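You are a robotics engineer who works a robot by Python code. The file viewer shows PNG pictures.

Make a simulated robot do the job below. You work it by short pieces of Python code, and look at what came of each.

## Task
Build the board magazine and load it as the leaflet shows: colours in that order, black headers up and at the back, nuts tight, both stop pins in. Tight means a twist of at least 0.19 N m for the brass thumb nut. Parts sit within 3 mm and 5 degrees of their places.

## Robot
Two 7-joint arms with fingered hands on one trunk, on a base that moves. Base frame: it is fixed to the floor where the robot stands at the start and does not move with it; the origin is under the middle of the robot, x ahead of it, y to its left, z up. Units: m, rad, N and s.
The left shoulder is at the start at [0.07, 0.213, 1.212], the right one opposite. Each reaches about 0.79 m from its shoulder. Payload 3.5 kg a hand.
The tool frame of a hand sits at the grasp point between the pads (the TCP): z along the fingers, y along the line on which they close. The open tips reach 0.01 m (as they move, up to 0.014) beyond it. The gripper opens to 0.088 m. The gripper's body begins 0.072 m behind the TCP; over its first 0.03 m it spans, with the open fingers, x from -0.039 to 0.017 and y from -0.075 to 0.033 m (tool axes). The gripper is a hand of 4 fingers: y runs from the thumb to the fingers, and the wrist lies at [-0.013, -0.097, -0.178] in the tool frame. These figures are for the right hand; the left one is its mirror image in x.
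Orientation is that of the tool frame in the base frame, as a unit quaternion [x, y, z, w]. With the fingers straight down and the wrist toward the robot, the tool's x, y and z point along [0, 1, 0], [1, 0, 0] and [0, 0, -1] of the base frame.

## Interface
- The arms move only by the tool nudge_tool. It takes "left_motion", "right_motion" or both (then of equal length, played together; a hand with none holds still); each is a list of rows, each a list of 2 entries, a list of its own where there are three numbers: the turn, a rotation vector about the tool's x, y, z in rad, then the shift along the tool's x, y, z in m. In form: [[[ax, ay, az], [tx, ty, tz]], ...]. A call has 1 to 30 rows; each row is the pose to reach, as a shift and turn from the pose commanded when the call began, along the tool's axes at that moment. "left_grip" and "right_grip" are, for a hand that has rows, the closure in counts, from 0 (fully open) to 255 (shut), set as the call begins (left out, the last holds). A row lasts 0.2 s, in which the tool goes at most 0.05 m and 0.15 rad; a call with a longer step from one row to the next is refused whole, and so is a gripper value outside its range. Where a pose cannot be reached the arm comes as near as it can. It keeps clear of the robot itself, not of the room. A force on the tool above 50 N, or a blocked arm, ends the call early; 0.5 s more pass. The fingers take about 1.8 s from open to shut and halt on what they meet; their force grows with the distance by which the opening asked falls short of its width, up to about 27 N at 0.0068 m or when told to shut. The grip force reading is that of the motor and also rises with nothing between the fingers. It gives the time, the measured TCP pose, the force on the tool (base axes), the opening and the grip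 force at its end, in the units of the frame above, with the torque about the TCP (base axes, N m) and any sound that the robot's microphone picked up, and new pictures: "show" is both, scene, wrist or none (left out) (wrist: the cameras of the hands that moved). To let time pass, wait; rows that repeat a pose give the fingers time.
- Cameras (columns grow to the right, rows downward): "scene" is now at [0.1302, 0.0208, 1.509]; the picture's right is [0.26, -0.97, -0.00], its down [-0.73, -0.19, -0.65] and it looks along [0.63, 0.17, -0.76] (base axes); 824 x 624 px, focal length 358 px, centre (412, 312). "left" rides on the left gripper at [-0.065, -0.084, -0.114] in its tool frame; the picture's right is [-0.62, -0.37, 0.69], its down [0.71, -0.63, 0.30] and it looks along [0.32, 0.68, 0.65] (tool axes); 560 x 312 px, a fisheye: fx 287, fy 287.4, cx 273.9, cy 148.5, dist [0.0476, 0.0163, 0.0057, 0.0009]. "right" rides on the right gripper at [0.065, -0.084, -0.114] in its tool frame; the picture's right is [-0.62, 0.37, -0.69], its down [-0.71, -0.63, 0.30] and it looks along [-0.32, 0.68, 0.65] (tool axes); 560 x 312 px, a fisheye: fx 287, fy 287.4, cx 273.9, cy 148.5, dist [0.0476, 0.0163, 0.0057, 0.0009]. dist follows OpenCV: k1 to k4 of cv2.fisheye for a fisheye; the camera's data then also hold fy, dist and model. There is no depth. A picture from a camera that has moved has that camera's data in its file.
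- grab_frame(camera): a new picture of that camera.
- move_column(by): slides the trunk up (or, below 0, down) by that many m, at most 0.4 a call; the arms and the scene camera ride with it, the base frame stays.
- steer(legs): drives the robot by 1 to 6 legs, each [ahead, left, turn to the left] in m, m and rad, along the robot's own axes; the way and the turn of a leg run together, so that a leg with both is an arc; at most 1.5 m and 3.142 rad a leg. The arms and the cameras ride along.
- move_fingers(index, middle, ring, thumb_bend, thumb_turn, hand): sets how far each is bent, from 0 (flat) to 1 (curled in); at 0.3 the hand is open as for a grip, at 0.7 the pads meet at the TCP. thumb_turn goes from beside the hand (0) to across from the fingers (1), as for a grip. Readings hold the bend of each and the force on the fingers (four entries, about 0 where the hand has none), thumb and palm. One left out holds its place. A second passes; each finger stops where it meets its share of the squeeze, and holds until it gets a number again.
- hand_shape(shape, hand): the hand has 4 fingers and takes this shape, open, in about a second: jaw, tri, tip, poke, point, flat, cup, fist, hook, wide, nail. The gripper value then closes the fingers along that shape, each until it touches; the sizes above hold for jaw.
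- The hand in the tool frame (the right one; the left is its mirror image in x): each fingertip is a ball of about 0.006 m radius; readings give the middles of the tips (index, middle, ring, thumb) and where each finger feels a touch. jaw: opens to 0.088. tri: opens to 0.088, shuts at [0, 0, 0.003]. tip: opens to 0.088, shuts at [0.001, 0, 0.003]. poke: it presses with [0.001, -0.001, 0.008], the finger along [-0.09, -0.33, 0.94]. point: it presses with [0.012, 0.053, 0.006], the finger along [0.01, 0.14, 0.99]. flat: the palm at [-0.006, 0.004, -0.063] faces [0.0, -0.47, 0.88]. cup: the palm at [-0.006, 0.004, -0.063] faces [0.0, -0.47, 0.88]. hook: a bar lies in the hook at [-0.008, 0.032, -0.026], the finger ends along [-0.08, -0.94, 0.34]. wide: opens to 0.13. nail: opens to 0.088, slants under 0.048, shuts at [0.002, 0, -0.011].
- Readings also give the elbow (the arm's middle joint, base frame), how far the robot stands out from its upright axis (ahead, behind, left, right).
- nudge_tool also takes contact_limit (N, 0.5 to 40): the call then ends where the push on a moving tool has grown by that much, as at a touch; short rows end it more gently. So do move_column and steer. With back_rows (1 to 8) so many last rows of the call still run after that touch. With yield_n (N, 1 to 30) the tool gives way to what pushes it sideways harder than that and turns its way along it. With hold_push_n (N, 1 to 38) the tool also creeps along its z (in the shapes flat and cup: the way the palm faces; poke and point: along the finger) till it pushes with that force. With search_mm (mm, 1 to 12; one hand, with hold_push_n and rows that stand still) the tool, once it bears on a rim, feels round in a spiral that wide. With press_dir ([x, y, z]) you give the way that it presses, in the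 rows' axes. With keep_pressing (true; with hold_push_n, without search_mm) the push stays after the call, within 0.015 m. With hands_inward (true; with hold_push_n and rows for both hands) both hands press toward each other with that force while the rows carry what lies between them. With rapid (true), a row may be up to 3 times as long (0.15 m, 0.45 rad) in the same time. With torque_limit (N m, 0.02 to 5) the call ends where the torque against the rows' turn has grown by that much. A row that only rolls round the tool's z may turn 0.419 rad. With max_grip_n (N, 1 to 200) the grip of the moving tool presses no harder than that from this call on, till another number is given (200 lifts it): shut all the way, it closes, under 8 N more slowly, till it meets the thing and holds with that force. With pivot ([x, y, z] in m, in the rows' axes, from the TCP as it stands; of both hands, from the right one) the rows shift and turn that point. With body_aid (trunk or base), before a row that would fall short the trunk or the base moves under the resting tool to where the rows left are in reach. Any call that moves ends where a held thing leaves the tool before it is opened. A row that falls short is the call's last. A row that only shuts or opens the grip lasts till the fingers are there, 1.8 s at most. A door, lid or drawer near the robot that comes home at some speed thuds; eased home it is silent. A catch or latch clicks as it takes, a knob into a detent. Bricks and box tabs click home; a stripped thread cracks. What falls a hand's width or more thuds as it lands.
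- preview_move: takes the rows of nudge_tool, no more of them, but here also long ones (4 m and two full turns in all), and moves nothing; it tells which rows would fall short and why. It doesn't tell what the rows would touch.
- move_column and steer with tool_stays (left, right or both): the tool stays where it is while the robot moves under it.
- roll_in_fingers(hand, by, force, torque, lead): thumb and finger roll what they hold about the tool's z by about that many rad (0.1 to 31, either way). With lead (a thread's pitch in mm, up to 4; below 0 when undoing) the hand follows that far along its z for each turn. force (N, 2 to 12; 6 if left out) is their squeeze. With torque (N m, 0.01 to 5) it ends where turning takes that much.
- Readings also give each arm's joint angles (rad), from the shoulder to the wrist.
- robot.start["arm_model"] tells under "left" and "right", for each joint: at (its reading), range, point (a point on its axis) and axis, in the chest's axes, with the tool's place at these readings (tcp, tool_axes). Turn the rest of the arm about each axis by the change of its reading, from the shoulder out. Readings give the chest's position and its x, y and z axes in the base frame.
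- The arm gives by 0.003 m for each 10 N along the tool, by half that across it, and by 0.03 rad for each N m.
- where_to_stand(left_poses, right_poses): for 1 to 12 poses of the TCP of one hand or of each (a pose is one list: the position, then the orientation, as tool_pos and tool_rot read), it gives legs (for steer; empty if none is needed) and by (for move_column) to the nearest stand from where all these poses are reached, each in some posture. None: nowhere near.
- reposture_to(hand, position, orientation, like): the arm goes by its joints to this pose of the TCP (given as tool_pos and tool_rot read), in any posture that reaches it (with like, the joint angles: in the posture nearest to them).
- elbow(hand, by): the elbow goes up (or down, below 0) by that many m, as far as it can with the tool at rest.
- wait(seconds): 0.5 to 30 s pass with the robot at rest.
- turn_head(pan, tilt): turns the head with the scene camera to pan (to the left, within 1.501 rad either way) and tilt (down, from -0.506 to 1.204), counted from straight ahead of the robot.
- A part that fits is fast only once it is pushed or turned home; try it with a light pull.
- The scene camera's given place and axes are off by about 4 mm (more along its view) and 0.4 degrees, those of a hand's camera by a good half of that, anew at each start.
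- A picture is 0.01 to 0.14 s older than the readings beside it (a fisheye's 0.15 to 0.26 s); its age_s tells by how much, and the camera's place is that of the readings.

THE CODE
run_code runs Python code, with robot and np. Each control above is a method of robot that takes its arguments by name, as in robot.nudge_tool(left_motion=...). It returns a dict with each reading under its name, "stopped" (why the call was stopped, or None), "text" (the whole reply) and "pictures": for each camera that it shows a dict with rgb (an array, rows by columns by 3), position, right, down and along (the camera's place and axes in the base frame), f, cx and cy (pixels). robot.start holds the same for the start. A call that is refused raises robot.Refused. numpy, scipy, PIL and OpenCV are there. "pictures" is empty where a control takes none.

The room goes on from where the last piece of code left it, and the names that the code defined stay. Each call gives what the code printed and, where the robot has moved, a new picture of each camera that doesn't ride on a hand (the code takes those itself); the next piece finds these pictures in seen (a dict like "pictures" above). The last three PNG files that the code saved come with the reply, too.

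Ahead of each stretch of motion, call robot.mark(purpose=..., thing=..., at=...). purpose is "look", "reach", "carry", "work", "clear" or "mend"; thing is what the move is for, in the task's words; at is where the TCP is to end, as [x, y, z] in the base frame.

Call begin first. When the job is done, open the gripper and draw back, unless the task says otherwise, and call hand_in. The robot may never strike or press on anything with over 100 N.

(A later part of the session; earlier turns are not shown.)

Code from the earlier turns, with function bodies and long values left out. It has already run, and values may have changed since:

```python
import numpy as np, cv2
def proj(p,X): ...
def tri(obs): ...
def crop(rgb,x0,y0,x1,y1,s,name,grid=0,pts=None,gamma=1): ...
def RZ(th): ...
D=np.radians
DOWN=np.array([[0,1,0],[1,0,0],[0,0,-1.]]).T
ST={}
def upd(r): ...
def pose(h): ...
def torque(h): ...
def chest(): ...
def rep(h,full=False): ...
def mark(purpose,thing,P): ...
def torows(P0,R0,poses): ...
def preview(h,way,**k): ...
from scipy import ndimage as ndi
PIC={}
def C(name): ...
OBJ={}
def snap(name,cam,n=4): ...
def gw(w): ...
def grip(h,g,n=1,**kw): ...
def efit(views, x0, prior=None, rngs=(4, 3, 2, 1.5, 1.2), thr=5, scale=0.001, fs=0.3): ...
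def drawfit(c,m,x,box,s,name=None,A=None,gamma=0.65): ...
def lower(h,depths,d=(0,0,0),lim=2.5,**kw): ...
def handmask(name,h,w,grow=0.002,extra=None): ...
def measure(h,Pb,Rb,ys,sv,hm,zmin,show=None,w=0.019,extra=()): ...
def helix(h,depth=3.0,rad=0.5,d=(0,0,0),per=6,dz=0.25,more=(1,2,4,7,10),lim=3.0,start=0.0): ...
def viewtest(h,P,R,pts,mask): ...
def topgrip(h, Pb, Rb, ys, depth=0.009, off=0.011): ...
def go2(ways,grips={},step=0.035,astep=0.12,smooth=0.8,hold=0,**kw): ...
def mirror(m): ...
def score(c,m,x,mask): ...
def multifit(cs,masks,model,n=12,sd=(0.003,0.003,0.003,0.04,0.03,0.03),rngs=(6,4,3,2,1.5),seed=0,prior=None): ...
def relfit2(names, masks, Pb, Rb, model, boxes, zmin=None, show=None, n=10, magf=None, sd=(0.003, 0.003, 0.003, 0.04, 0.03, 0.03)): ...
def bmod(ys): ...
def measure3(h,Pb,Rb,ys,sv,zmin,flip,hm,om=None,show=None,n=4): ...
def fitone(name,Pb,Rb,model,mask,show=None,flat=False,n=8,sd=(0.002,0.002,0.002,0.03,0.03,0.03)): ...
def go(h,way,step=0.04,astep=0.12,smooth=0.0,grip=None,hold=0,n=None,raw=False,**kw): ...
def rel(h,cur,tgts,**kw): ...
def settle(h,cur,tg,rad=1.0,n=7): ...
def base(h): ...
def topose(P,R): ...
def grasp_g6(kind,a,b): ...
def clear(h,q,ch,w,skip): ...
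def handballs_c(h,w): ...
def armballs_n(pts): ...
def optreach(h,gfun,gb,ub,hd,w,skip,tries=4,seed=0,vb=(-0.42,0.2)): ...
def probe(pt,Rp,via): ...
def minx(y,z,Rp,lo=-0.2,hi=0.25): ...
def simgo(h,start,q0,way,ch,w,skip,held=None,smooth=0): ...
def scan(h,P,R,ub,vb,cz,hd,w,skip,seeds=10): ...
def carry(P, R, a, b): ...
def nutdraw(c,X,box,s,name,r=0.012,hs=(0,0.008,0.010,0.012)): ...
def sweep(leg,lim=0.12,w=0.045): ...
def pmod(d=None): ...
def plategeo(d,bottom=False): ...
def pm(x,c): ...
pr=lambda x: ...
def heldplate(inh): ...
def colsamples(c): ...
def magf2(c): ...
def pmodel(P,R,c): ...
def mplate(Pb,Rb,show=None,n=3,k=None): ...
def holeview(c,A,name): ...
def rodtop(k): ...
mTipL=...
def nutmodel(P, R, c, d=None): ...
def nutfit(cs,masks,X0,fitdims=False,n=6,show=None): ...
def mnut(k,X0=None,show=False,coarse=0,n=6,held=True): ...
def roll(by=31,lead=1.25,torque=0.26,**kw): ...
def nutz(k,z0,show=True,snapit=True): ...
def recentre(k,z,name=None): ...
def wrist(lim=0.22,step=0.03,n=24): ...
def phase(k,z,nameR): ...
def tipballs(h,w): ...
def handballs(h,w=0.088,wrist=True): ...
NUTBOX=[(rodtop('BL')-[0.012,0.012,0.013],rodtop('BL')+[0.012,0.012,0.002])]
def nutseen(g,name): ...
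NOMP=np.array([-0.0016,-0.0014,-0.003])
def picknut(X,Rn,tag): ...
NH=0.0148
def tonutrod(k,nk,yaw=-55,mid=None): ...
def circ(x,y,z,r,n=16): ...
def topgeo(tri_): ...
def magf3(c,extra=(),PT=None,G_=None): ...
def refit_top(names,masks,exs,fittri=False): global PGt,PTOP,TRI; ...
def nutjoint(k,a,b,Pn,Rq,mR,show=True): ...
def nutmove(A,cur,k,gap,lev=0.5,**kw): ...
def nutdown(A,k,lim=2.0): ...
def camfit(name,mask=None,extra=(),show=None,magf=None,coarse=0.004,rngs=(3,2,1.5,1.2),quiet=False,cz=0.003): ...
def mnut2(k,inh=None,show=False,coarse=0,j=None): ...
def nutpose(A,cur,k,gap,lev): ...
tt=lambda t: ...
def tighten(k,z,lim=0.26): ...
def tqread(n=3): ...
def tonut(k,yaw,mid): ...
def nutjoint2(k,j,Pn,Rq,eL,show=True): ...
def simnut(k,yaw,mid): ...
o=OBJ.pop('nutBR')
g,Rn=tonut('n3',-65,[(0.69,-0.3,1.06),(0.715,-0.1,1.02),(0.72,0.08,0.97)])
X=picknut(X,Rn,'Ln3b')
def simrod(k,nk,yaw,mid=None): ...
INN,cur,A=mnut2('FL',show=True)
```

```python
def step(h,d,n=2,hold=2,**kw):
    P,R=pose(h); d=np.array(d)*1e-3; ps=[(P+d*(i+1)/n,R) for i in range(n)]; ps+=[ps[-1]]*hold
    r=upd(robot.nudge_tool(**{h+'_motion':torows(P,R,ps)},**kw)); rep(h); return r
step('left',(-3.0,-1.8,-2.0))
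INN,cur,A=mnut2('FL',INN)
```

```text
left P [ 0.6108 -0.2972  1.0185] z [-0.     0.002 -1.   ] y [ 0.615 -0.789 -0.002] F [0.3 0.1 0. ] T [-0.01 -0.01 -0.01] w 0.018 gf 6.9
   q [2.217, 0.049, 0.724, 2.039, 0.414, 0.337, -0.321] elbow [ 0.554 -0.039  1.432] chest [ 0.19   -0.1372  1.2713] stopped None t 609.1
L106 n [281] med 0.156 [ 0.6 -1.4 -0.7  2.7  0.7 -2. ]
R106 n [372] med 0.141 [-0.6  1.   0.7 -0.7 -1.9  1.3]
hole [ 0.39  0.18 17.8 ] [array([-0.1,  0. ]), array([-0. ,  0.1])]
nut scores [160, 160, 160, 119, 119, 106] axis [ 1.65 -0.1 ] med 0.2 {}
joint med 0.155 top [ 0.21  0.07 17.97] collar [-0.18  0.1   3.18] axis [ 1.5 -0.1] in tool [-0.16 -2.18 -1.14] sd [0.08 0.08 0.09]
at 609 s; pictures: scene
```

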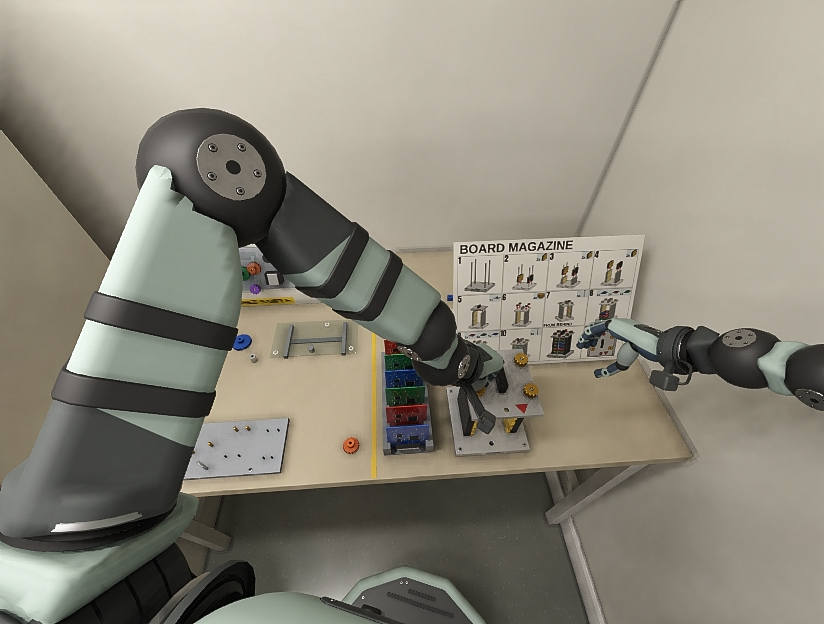

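```python
d=lower('left',[0.6,1.3,2,2.8,3.8,5,6.4,8,9.6,11,12.4,13.7],lim=2)
print(ST['left_finger forces'],ST.get('left_touch'))
INN2,cur,A2=mnut2('FL',INN,show=True)
```

```text
left P [ 0.6112 -0.2981  1.0049] z [-0.     0.002 -1.   ] y [ 0.615 -0.789 -0.002] F [0.3 0.5 0.7] T [ 0.03 -0.    0.  ] w 0.0169 gf 7.1
   q [2.182, 0.033, 0.71, 2.023, 0.401, 0.363, -0.33] elbow [ 0.561 -0.044  1.427] chest [ 0.1901 -0.137   1.2713] stopped stopped in row 12 (left hand): the force on the tool changed by as much as was asked; the commanded pose now lies on the row's line, as far along as the tool got t 612.3
moved [ -0.2797  -2.9105 -13.1724]
[6.9, 0.1, 0.0, 0.1, 7.1, 0.0] [[-0.0011, 0.0112, 0.0043], None, None, [-0.0005, -0.0139, 0.0029]]
L107 n [273] med 0.173 [ 1.3  0.1 -0.   4.1  1.3 -0.6]
R107 n [366] med 0.137 [-0.7  1.   0.7 -0.6 -2.   1.3]
hole [ 0.03 -0.23  5.67] [array([-0.1,  0. ]), array([-0. ,  0.1])]
nut scores [155, 155, 155, 108, 107, 106] axis [-0.39  0.06] med 0.18 {}
joint med 0.159 top [-0.05 -0.23  5.71] collar [ 0.06 -0.24 -9.09] axis [-0.4  0.1] in tool [-0.2  -3.17 -1.48] sd [0.08 0.07 0.09]
at 612 s; pictures: scene, a.png, b.png
```

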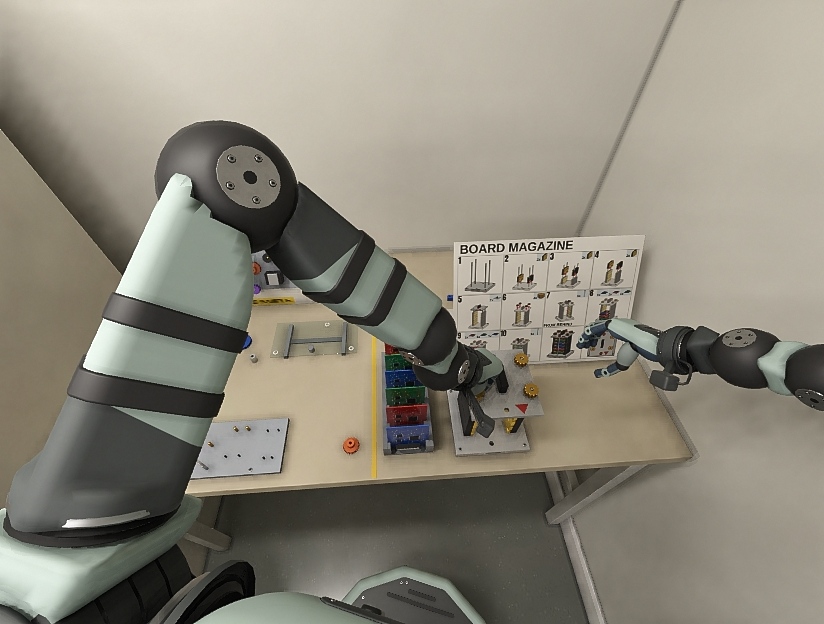

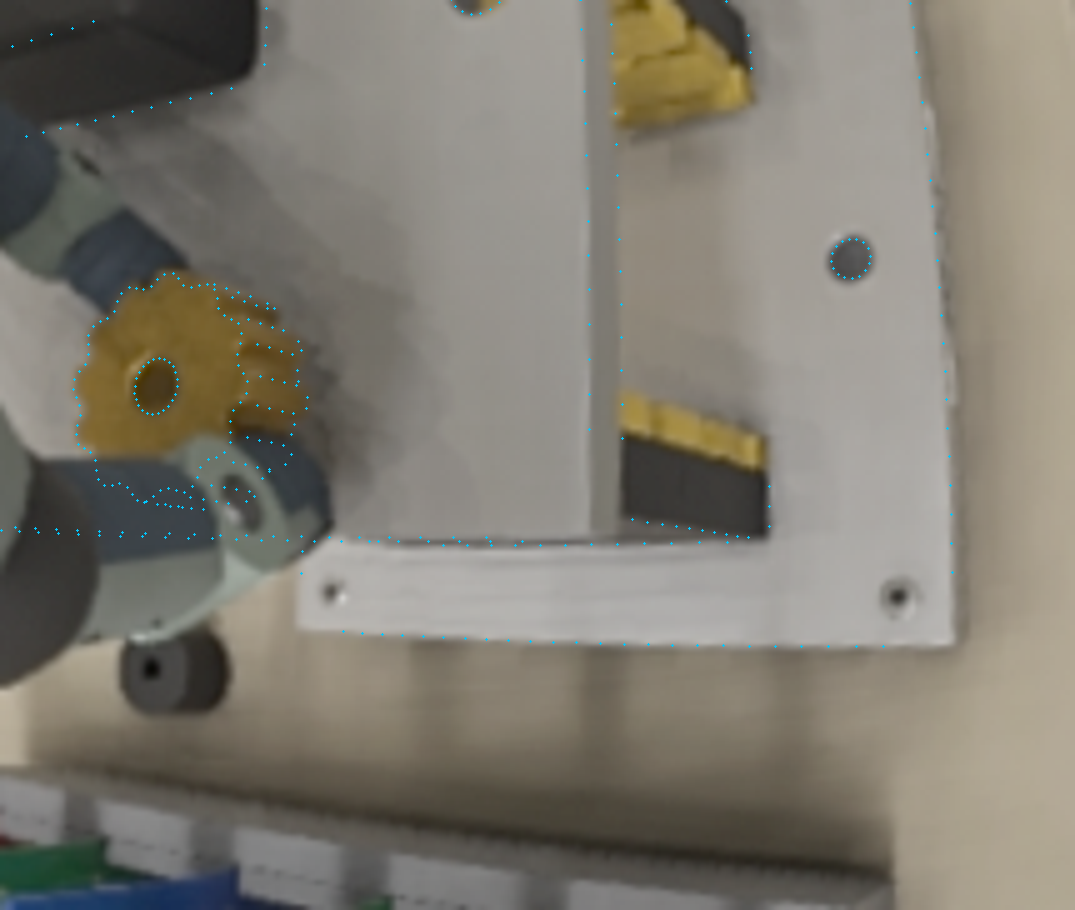

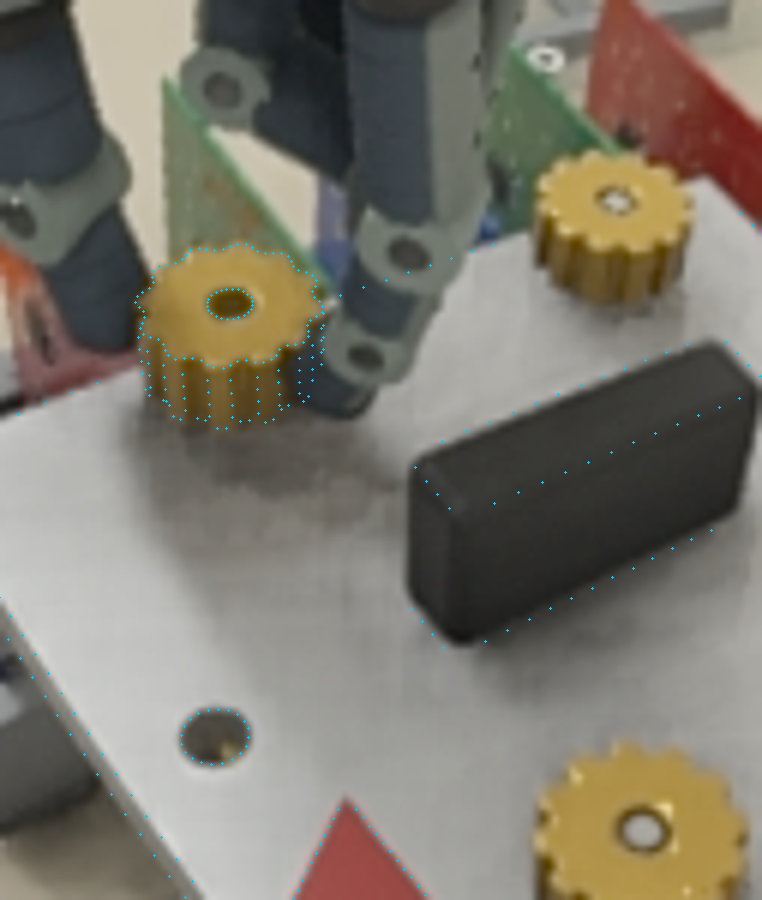

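```python
mark('work','brass nut',rodtop('FL')+[0,0,-0.001])
r,d=roll(by=25,lead=1.5,torque=0.26)
z=nutz('FL',0.002)
```

```text
[] ['fingers rolled: 18.815', 'strokes: 30'] stopped None dt 59.3
left P [ 0.6104 -0.2985  1.0018] z [-0.001  0.004 -1.   ] y [ 0.615 -0.789 -0.003] F [-0.2 -0.7 -0.2] T [-0.02 -0.   -0.03] w 0.0219 gf 0.1
   q [2.171, 0.028, 0.707, 2.019, 0.4, 0.37, -0.33] elbow [ 0.561 -0.048  1.421] chest [ 0.1896 -0.1372  1.2714] stopped None t 671.6
moved [-0.6589  0.2455 -3.9611] turn [0.2 0.  0. ]
nut FL top over rod end mm 1.73 xy [ 0.08 -0.34] rib phase 17.6 [114, 114, 114, 114, 114, 114]
at 672 s; pictures: scene, a.png
```

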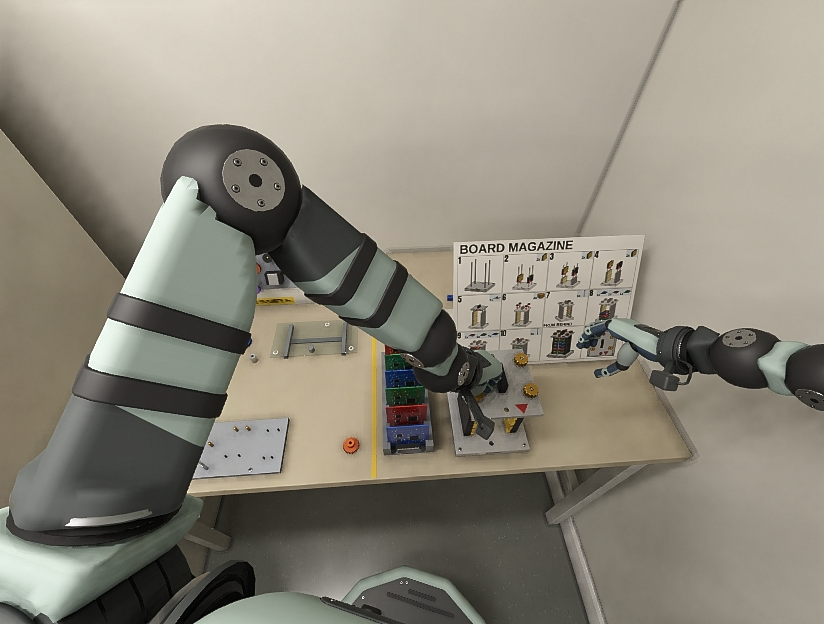

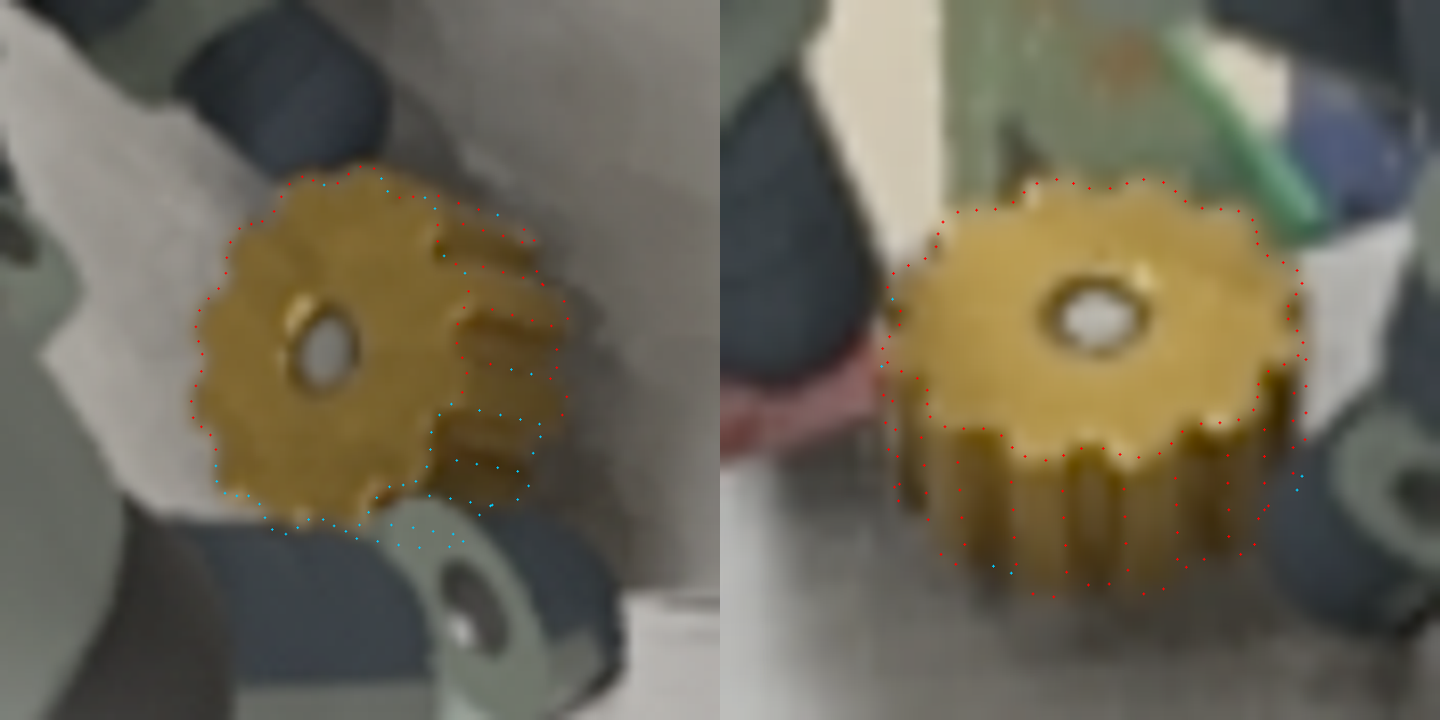

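```python
P,R=pose('left'); way=[(P+[0,0,-0.002],R@RZ(a)) for a in (0.3,0.6,0.96)]
q2,me,mm,res,pts=simgo('left',(P,R),ST['left_joint angles'],way,chest(),0.025,['table','rodFL','tplate'],smooth=0.0)
print(q2.round(2),me,mm,{k:v for k,v in res.items() if v[0]<0.03}); assert min([v[0] for v in res.values()]+[1])>0.006
tighten('FL',0.0016)
print(torque('left'))
```

```text
[ 2.08  0.14  0.55  1.73 -0.1  -0.31 -1.36] 0.0 0.46 {'colL': (0.012, 1.0, [-0.0, 0.02, 0.0]), 'thandle': (0.002, 0.42, [-0.0, 0.03, -0.02]), 'nutBL': (0.028, 0.08, [0.03, 0.02, -0.03])}
Traceback (most recent call last):
  File "code207", line 3, in <module>
    print(q2.round(2),me,mm,{k:v for k,v in res.items() if v[0]<0.03}); assert min([v[0] for v in res.values()]+[1])>0.006
                                                                               ^^^^^^^^^^^^^^^^^^^^^^^^^^^^^^^^^^^^^^^^^^^
AssertionError
at 672 s; pictures: none, as the robot has not moved
```

```python
tighten('FL',0.0016)
print(torque('left'))
u,v=proj(C('Rb'),rodtop('FL')); crop(PIC['Rb']['rgb'],max(0,int(u)-60),max(0,int(v)-70),int(u)+100,int(v)+90,6,'c.png',gamma=0.8)
```

```text
nut in tool [ 0.74 -2.43 -1.27] axis [ 0.001 -0.002 -1.   ]
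[ 2.6358 -0.728   2.3301]
left P [ 0.6131 -0.2955  0.9986] z [-0.002  0.002 -1.   ] y [ 0.615 -0.789 -0.003] F [ 1.5  1.1 -0.7] T [-0.01 -0.02 -0.01] w 0.021 gf 18.7
   q [2.166, 0.035, 0.698, 2.019, 0.391, 0.375, -0.34] elbow [ 0.564 -0.044  1.419] chest [ 0.1918 -0.1374  1.272 ] stopped None t 674.7
[10.7, 0.0, 0.1, 0.0, 10.5, 0.0] [[-0.0011, 0.0128, 0.003], None, None, [-0.0014, -0.0116, 0.0018]]
Ra phase 18.7 z 1.6 75
left P [ 0.6119 -0.2964  0.9986] z [-0.01   0.003 -1.   ] y [-0.238 -0.971 -0.001] F [ 1.2  0.7 -0.1] T [-0.03 -0.01  0.25] w 0.018 gf 26.8
   q [2.096, 0.14, 0.536, 1.77, -0.105, -0.257, -1.312] elbow [ 0.586 -0.016  1.401] chest [ 0.1915 -0.1375  1.2719] stopped stopped in row 24 (left hand): the torque grew by the amount asked; the commanded pose is now the measured one t 682.0
[23.9, 0.0, 0.0, 0.0, 25.0, 0.1] [[-0.0016, 0.0119, 0.0026], None, None, [-0.0007, -0.0113, 0.0013]] [[-0.0016, 0.0144, 0.0026], [-0.0014, -0.0166, 0.0019]]
['stopped in row 24 (left hand): the torque grew by the amount asked; the commanded pose is now the measured one']
turned [ 0.003 -0.007  0.903] dt 7.3
Rb phase 14.5 z 1.02 35
[-0.0257 -0.0119  0.25  ]
at 682 s; pictures: scene, b.png, c.png
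```

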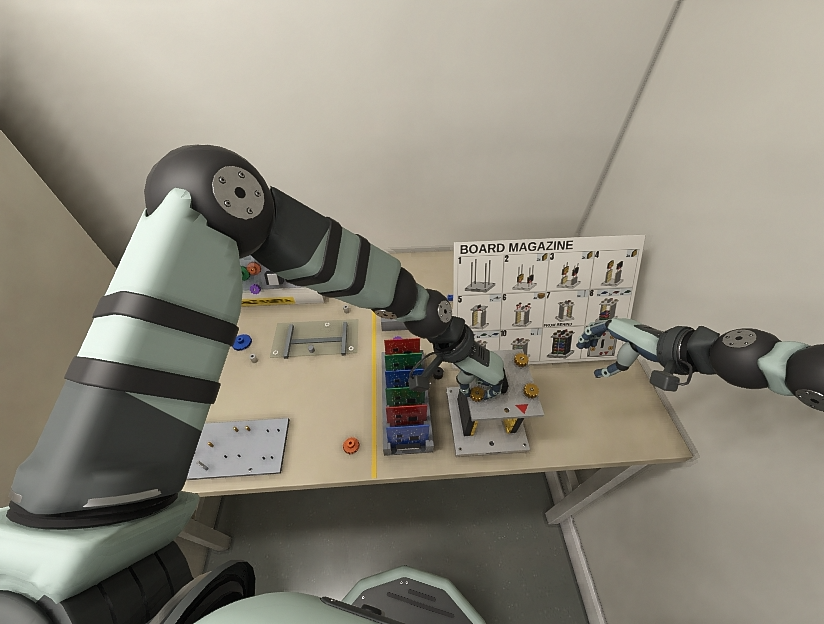

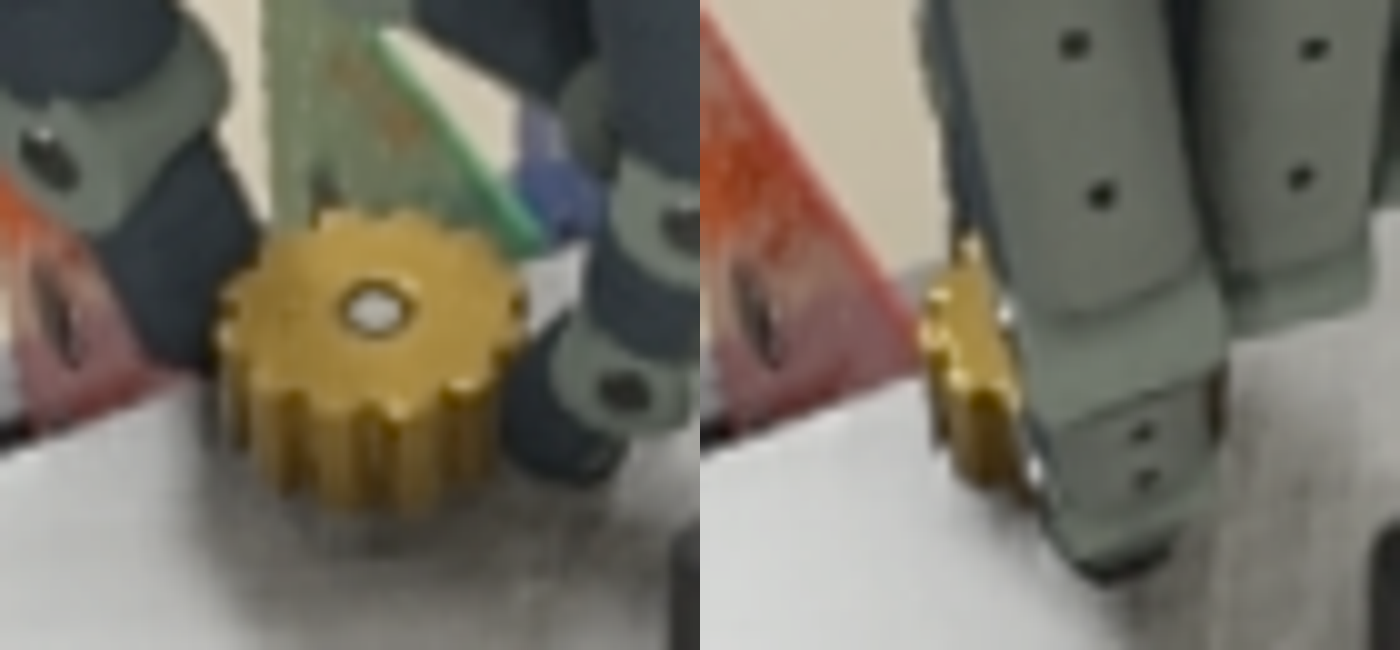

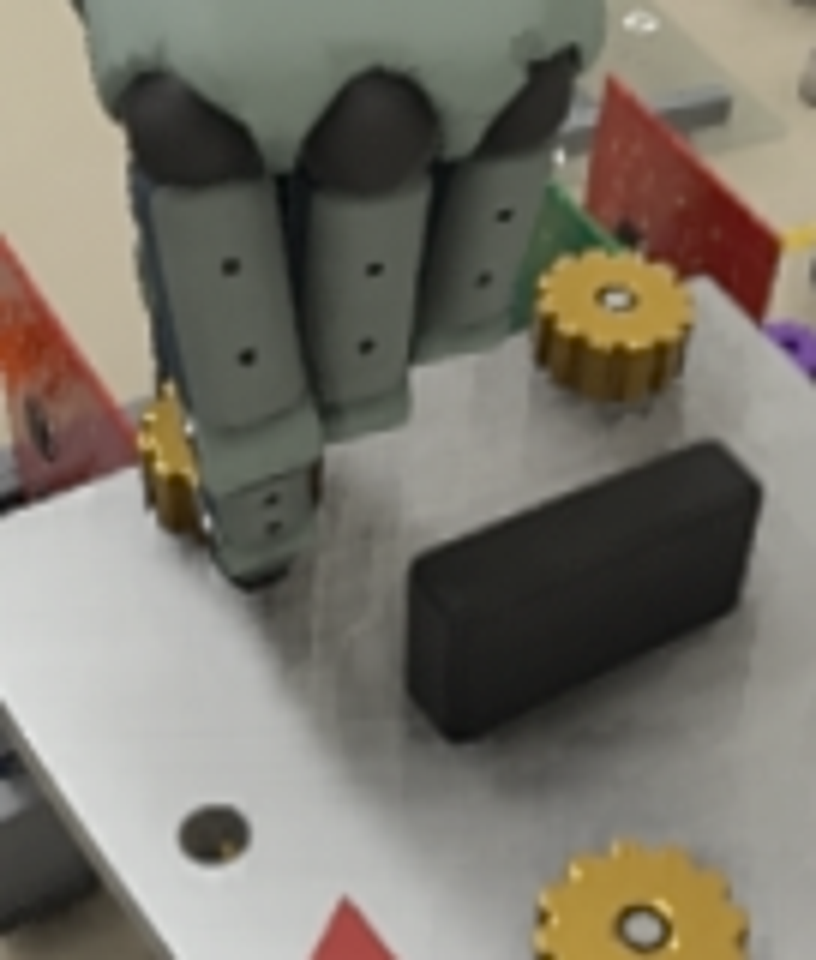

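```python
tq=tqread(2)
T=rodtop('FL'); NUTBOX.append((T+[-0.012,-0.012,-0.0135],T+[0.012,0.012,0.0015])); OBJ['nutFL']=('rod',T[:2],0.989,1.004,0.0125)
print([k for k in PIC.keys()])
```

```text
torque [0.25 0.24 0.25] mean 0.247
['S0', 'L0', 'R0', 'S1', 'L1', 'R1', 'R2', 'S2', 'R3', 'S3', 'R4', 'R5', 'S5', 'R6', 'S6', 'R7', 'S7', 'R8', 'S8', 'R9', 'S9', 'R10', 'S10', 'R11', 'S11', 'R12', 'S12', 'R13', 'S13', 'R14', 'S14', 'R15', 'S15', 'R16', 'S16', 'R17', 'S17', 'R20', 'L21', 'R21', 'S21', 'L22', 'L23', 'R23', 'S23', 'L24', 'S24', 'R24', 'L25', 'S25', 'R25', 'L26', 'S26', 'R26', 'L27', 'S27', 'R27', 'L28', 'L29', 'L30', 'R30', 'S30', 'L31', 'S31', 'R31', 'L32', 'S32', 'R32', 'L33', 'S33', 'R33', 'L34', 'S34', 'R34', 'L35', 'S35', 'R35', 'L36', 'S36', 'R36', 'L37', 'S37', 'R37', 'L40', 'L41', 'R41', 'S41', 'L42', 'S42', 'R42', 'L43', 'S43', 'R43', 'L44', 'S44', 'R44', 'L45', 'S45', 'R45', 'R50', 'L50', 'S50', 'L51', 'R51', 'S51', 'L52', 'R52', 'S52', 'L53', 'R53', 'S53', 'L54', 'R54', 'R55', 'S55', 'R46', 'S46', 'L46', 'R47', 'S47', 'L47', 'R48', 'S48', 'L48', 'R49', 'S49', 'L49', 'L60', 'L61', 'L62', 'R62', 'S62', 'L63', 'L64', 'L65', 'L66', 'L67', 'R67', 'S67', 'L68', 'R68', 'S68', 'R69', 'R70', 'R71', 'R72', 'R73', 'L74', 'R74', 'S74', 'R75', 'L75', 'S75', 'R76', 'L76', 'S76', 'R77', 'L77', 'S77', 'S77b', 'L78', 'R78', 'S78', 'L79', 'R79', 'L80', 'R80', 'L81', 'R81', 'L82', 'R82', 'L83', 'R83', 'L84', 'R84', 'La', 'Ra', 'Lb', 'Rb', 'Rc', 'Ln1a', 'Ln1b', 'Ln1bc', 'L85', 'R85', 'S85', 'L86', 'R86', 'L87', 'R87', 'L88', 'R88', 'L89', 'R89', 'L90', 'R90', 'L91', 'R91', 'L92', 'R92', 'Ln2a', 'Ln2b', 'Ln2bc', 'L93', 'R93', 'L94', 'R94', 'L95', 'R95', 'L96', 'R96', 'L97', 'R97', 'L98', 'R98', 'L99', 'R99', 'L100', 'R100', 'L101', 'R101', 'L102', 'R102', 'L103', 'R103', 'L104',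 'R104', 'Ln3a', 'Ln3b', 'Ln3bc', 'L105', 'R105', 'L106', 'R106', 'L107', 'R107', 'L108', 'R108']
at 683 s; pictures: scene
```

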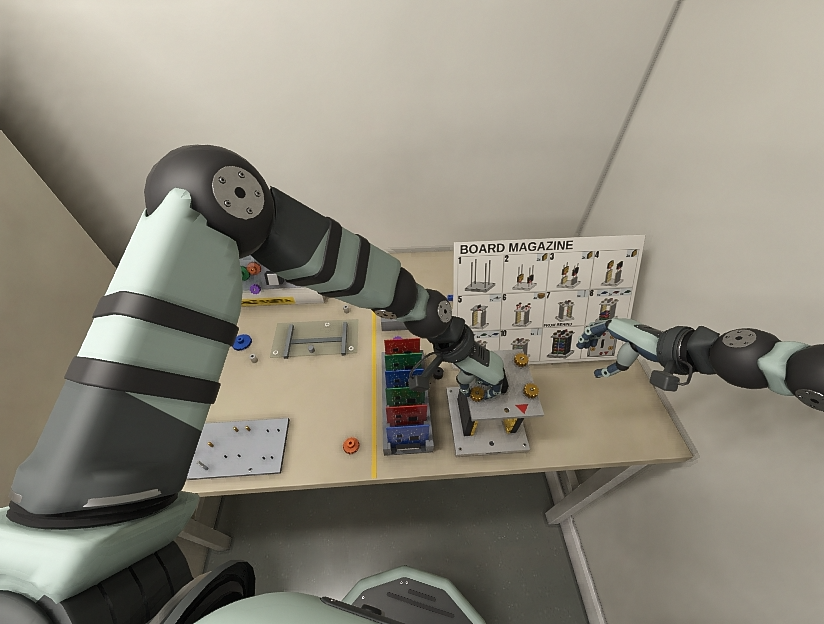

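```python
for n in PIC:
    try:
        c=C(n); uv=proj(c,np.array([[0.914,-0.142,1.0],[0.914,-0.198,1.0],[0.914,-0.17,0.862]])); H,W=c['rgb'].shape[:2]
        ok=(uv[:,0]>0)&(uv[:,0]<W)&(uv[:,1]>0)&(uv[:,1]<H); d=np.linalg.norm(c['position']-[0.914,-0.17,0.95])
        if ok.sum()>=1 and n[0]!='S' and d<0.45: print(n,ok.astype(int),round(d,2),c['position'].round(2),end=' | ')
    except Exception as e: pass
snap('S110','scene',6); c=C('S110'); u,v=proj(c,np.array([0.914,-0.17,0.93])); crop(c['rgb'],int(u)-45,int(v)-45,int(u)+45,int(v)+45,10,'a.png')
print(OBJ['pinblock'],OBJ['pinR'])
```

```text
L51 [1 1 1] 0.31 [ 0.69 -0.13  1.15] | L52 [1 1 1] 0.24 [ 0.79 -0.13  1.15] | L53 [1 1 1] 0.24 [ 0.79 -0.13  1.15] | L54 [1 1 1] 0.24 [ 0.79 -0.13  1.15] | L67 [1 1 1] 0.4 [0.97 0.06 1.27] | L68 [1 1 1] 0.39 [0.97 0.05 1.27] | L78 [0 1 0] 0.41 [ 0.57 -0.27  1.16] | L79 [0 1 0] 0.4 [ 0.57 -0.26  1.13] | L80 [0 1 0] 0.4 [ 0.57 -0.26  1.13] | L81 [0 1 0] 0.39 [ 0.57 -0.27  1.12] | L82 [0 1 0] 0.39 [ 0.57 -0.27  1.12] | L83 [0 1 0] 0.39 [ 0.57 -0.27  1.11] | L84 [0 1 0] 0.39 [ 0.57 -0.27  1.11] | La [0 1 0] 0.39 [ 0.57 -0.26  1.11] | Ln1a [1 1 1] 0.19 [ 0.75 -0.07  0.99] | Ln1b [0 1 1] 0.19 [ 0.75 -0.08  0.95] | Ln1bc [0 0 1] 0.19 [ 0.74 -0.07  0.95] | Ln2a [1 1 1] 0.39 [0.58 0.02 0.99] | Ln2b [1 1 1] 0.39 [0.58 0.02 0.95] | Ln2bc [1 1 1] 0.39 [0.57 0.02 0.95] | ('box', array([ 0.915, -0.17 ,  0.844]), array([0.014, 0.042, 0.019]), array([[1., 0., 0.],
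       [0., 1., 0.],
       [0., 0., 1.]])) ('rod', array([ 0.914, -0.198]), 0.86, 1.005, 0.007)
at 683 s; pictures: a.png
```

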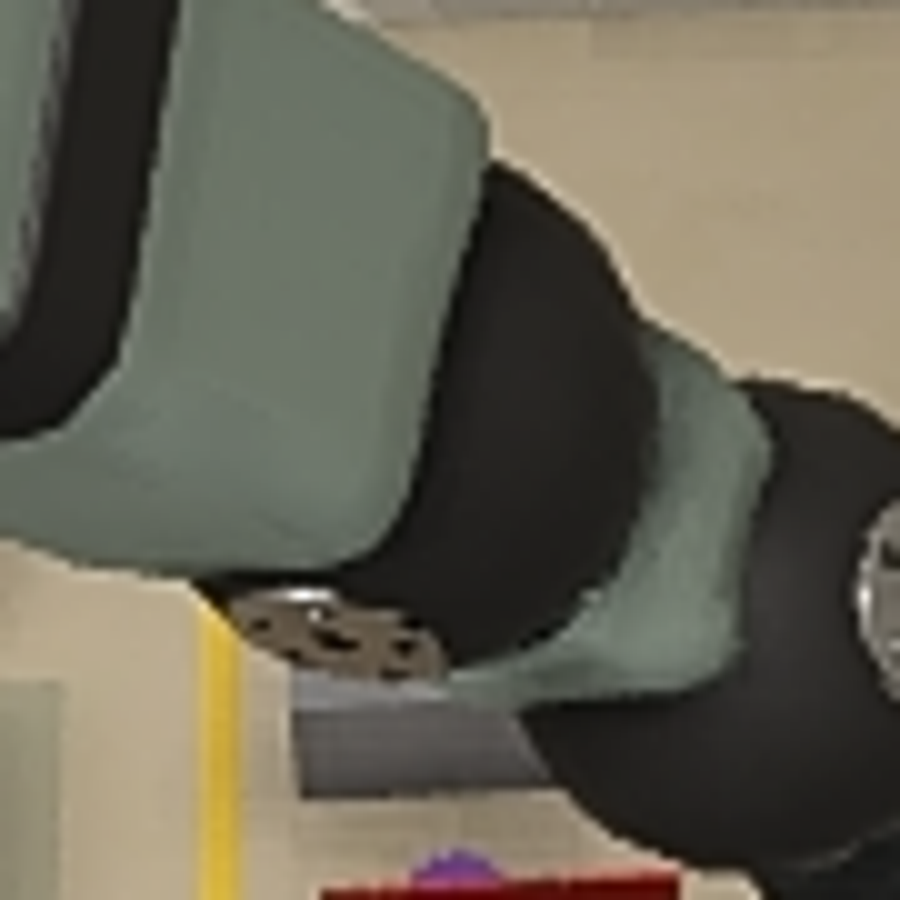

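```python
for n,f in (('Ln1a','a.png'),('L53','b.png'),('Ln2a','c.png')):
    crop(PIC[n]['rgb'],0,0,560,312,3,f,gamma=0.8)
```

```text
at 683 s; pictures: a.png, b.png, c.png
```

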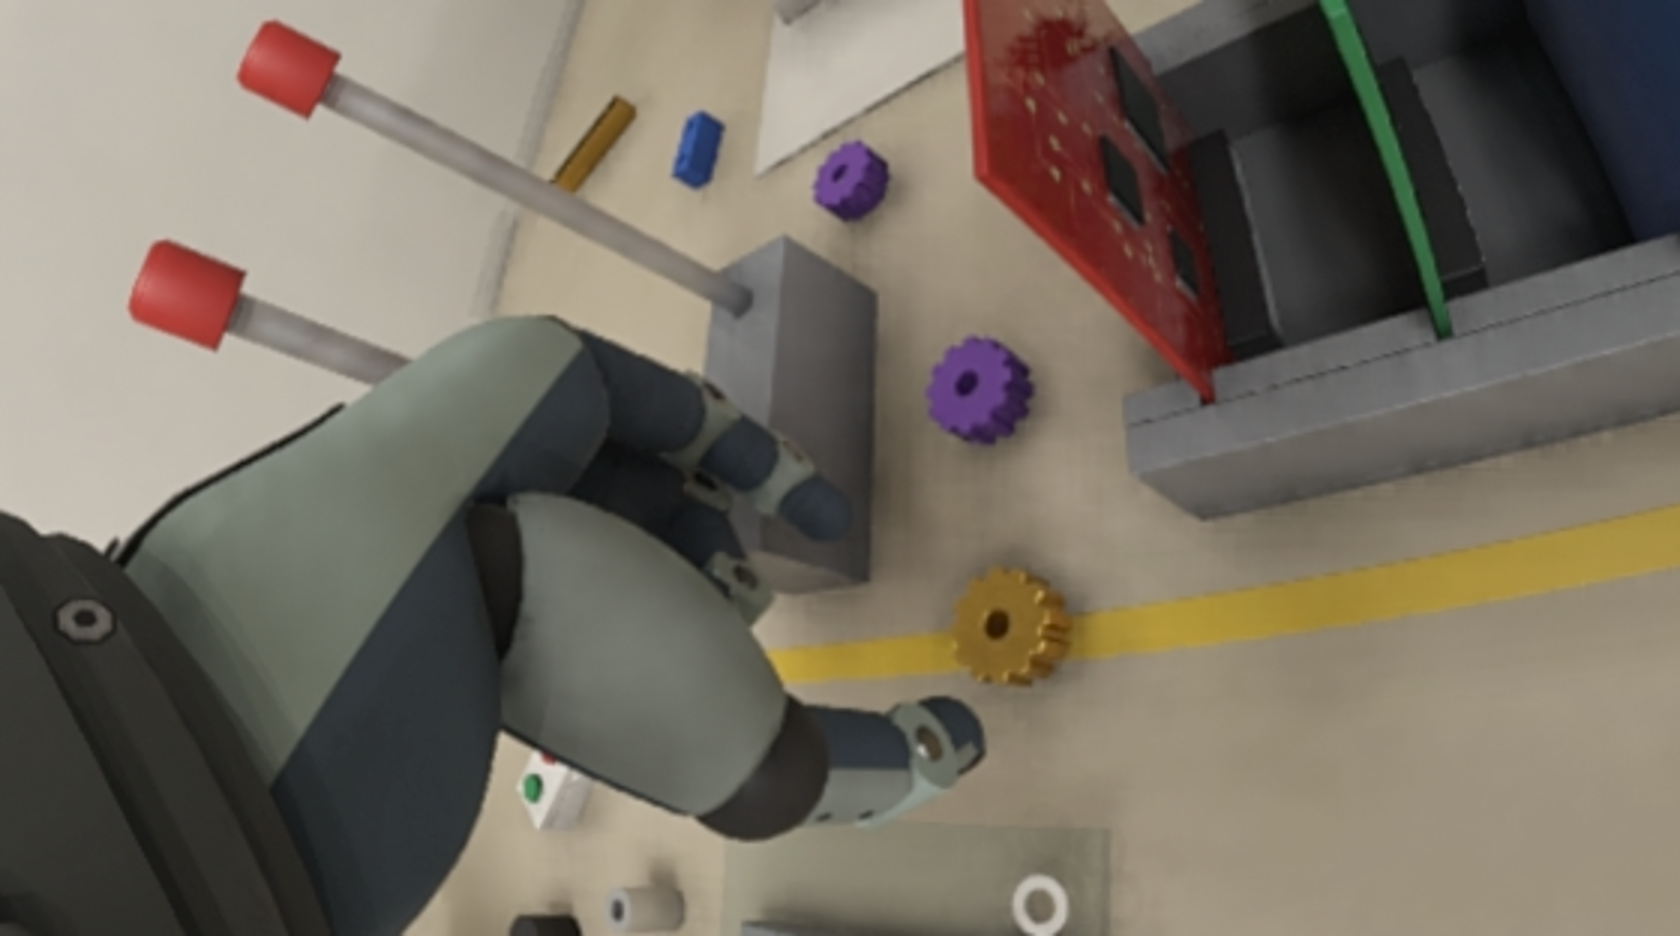

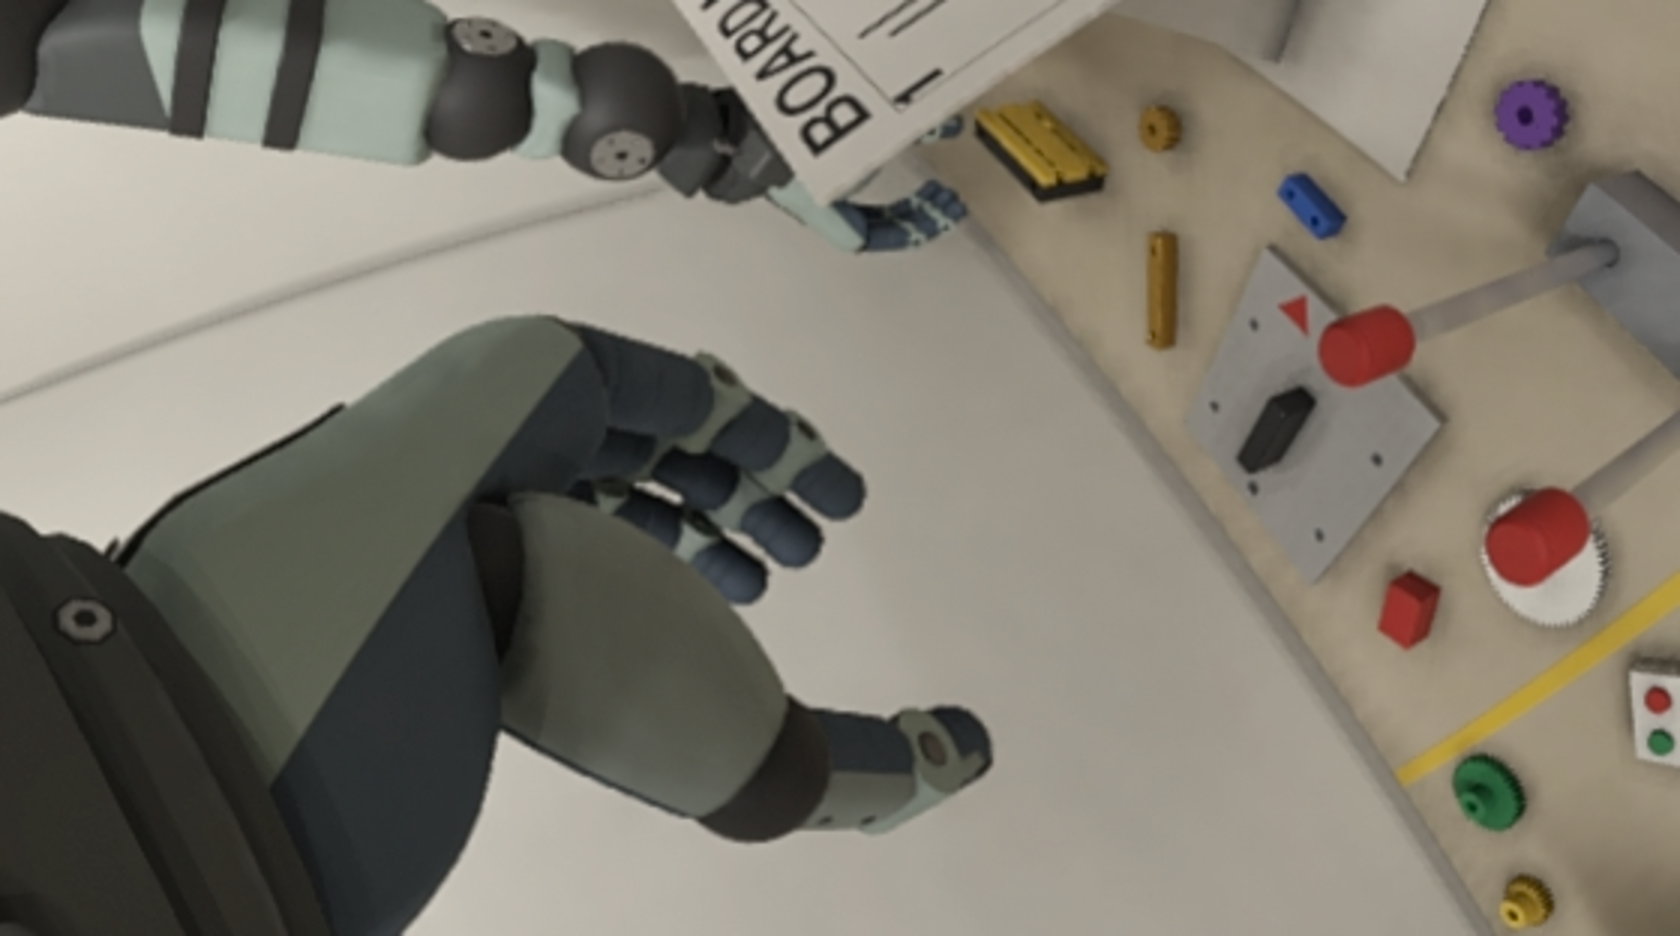

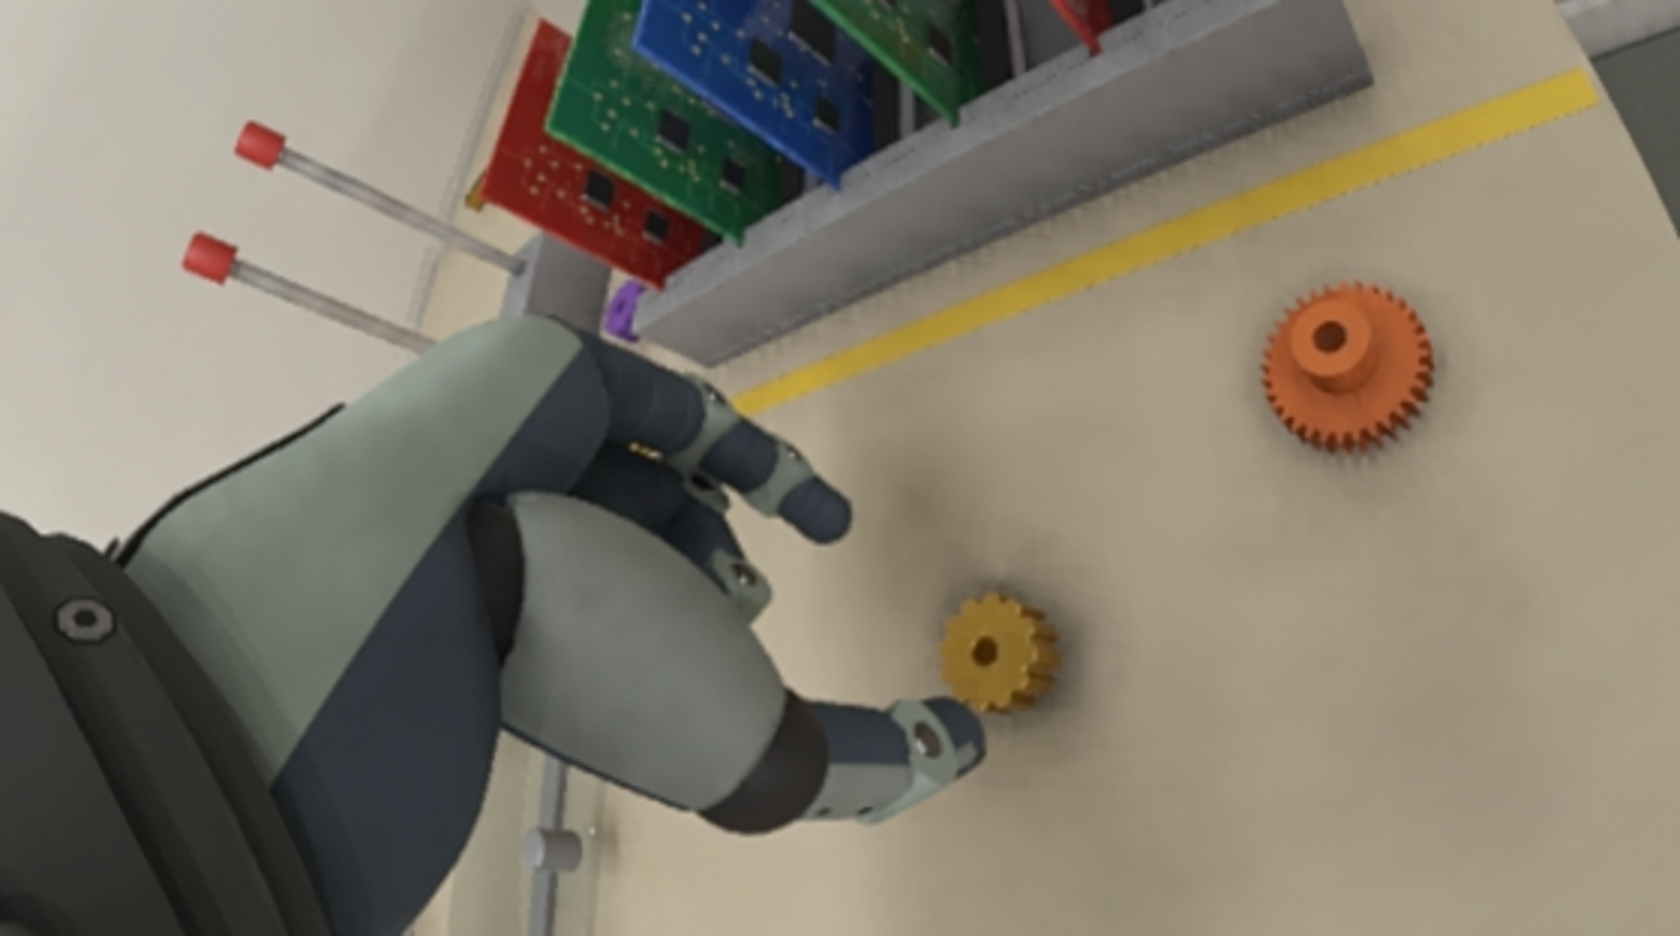

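```python
def cyl(P,ax,r,s0,s1,c,n=10,caps=(False,False),nc=16):
    # silhouette and end circles of a cylinder: P+ax*s
    X=[];T=[];V=[]; o=c['position']-P; op=o-ax*(o@ax); d=np.linalg.norm(op); e1=op/d; e2=np.cross(ax,e1); ca=min(r/d,0.99); sa=np.sqrt(1-ca*ca)
    for sg in(-1,1):
        for s in np.linspace(s0,s1,n+2)[1:-1]: X.append(P+ax*s+r*(ca*e1+sg*sa*e2)); T.append(ax); V.append(True)
    for s,sgn,on in((s0,-1,caps[0]),(s1,1,caps[1])):
        if not on: continue
        facing=((o@ax)-s)*sgn>0
        for t in np.linspace(0,2*np.pi,nc,endpoint=False)+0.1:
            X.append(P+ax*s+r*(np.cos(t)*e1+np.sin(t)*e2)); T.append(-np.sin(t)*e1+np.cos(t)*e2); V.append(bool(facing or np.cos(t)>0.3))
    return np.array(X),np.array(T),np.array(V)
def cat(*a): return tuple(np.concatenate(q) for q in zip(*a))
PD=dict(rk=0.0075,hk=0.018,rs=0.0035,L=0.17)
def pinmodel(P,ax,c,d=None,smin=None,s0=0.004,tip=False):
    # P: middle of the knob's top; ax points up
    d=d or PD; smin=d['L'] if smin is None else smin
    return cat(cyl(P,ax,d['rk'],-d['hk'],0,c,5,(True,True)),cyl(P,ax,d['rs'],-smin,-d['hk']-s0,c,max(3,int((smin-d['hk'])/0.005)),(tip,False)))
def unit(a,b): v=np.array([a,b,1.]); return v/np.linalg.norm(v)
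# first triangulate the knobs' middles
def redblobs(name,guess,rad):
    p=PIC[name]; rgb=p['rgb'].astype(float); m=(rgb[...,0]>1.9*rgb[...,1])&(rgb[...,0]>1.9*rgb[...,2])&(rgb[...,0]>70); lab,n=ndi.label(m); out=[]
    cs=np.array(ndi.center_of_mass(m,lab,range(1,n+1)))[:,::-1]; sz=ndi.sum(m,lab,range(1,n+1))
    for g in guess:
        d=np.linalg.norm(cs-proj(C(name),np.array(g)),axis=1)+1000*(sz<40); k=d.argmin(); out.append(cs[k]); 
    return out
G=[(0.914,-0.142,0.996),(0.914,-0.198,0.996)]; ob={n:redblobs(n,G,20) for n in('Ln1a','L53','Ln2a','L51','L68')}; print(ob)
for i in(0,1): print(tri([(C(n),*ob[n][i]) for n in ('Ln1a','L53','Ln2a','L51')]))
```

```text
{'Ln1a': [array([61.5061, 97.6793]), array([95.5896, 22.3645])], 'L53': [array([512.2011, 178.8029]), array([455.0632, 115.0535])], 'Ln2a': [array([69.3224, 85.4973]), array([86.1373, 47.9673])], 'L51': [array([439.4509, 240.1528]), array([405.4887, 192.274 ])], 'L68': [array([427.3891,  68.8778]), array([397.0588,  45.8717])]}
(array([ 0.9089, -0.1418,  0.9917]), [array([ 1.7, -2. ]), array([ 0.1, -2.6]), array([-0.1,  0.8]), array([-0.5,  2.6])])
(array([ 0.9094, -0.197 ,  0.9918]), [array([ 1.4, -1.4]), array([-0. , -1.7]), array([-0.4,  1.1]), array([-0.6,  1. ])])
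at 683 s; pictures: none, as the robot has not moved
```

```python
def hmask(name):
    p=PIC[name]; return None
names=['Ln1a','Ln2a','L53']
K0=[np.array([0.9089,-0.1418,1.0007]),np.array([0.9094,-0.197,1.0008])]
def mk(i_pic):
    def m(x,c):
        d=dict(rk=0.0075+x[10],hk=0.018+x[11],rs=0.0035+x[12],L=0.135); e=x[13+3*i_pic:16+3*i_pic]
        return cat(*[pinmodel(K0[i]+x[5*i:5*i+3]+e,unit(*x[5*i+3:5*i+5]),c,d) for i in(0,1)])
    return m
x0=np.zeros(22); sd=np.r_[[0.003]*3,0.02,0.02,[0.003]*3,0.02,0.02,0.002,0.004,0.001,[0.0005]*3,[0.001]*3,[0.004]*3]
masks=[mTipL,mTipL,None]
x,info=efit([(C(n),mk(i),masks[i],1) for i,n in enumerate(names)],x0,prior=lambda x:x/sd,rngs=(5,4,3,2,1.5,1.2),thr=3)
print(info['med'],info['n'],(x*1000).round(1)); print([ (K0[i]+x[5*i:5*i+3]).round(4) for i in(0,1)])
drawfit(C('Ln1a'),mk(0),x,(30,0,270,140),5,'a.png'); drawfit(C('L53'),mk(2),x,(420,50,560,210),6,'b.png'); drawfit(C('Ln2a'),mk(1),x,(50,30,190,130),8,'c.png')
```

```text
0.08411010327024572 [100, 124, 118] [ 2.2 -0.1  0.1 -5.1  3.4  2.4 -1.   0.1  5.  -2.3  0.3 -0.5  0.4  0.5  0.2  0.1 -1.5 -1.2 -0.2 -0.2  0.8 -2.4]
[array([ 0.9111, -0.1419,  1.0008]), array([ 0.9118, -0.198 ,  1.0009])]
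at 683 s; pictures: a.png, b.png, c.png
```

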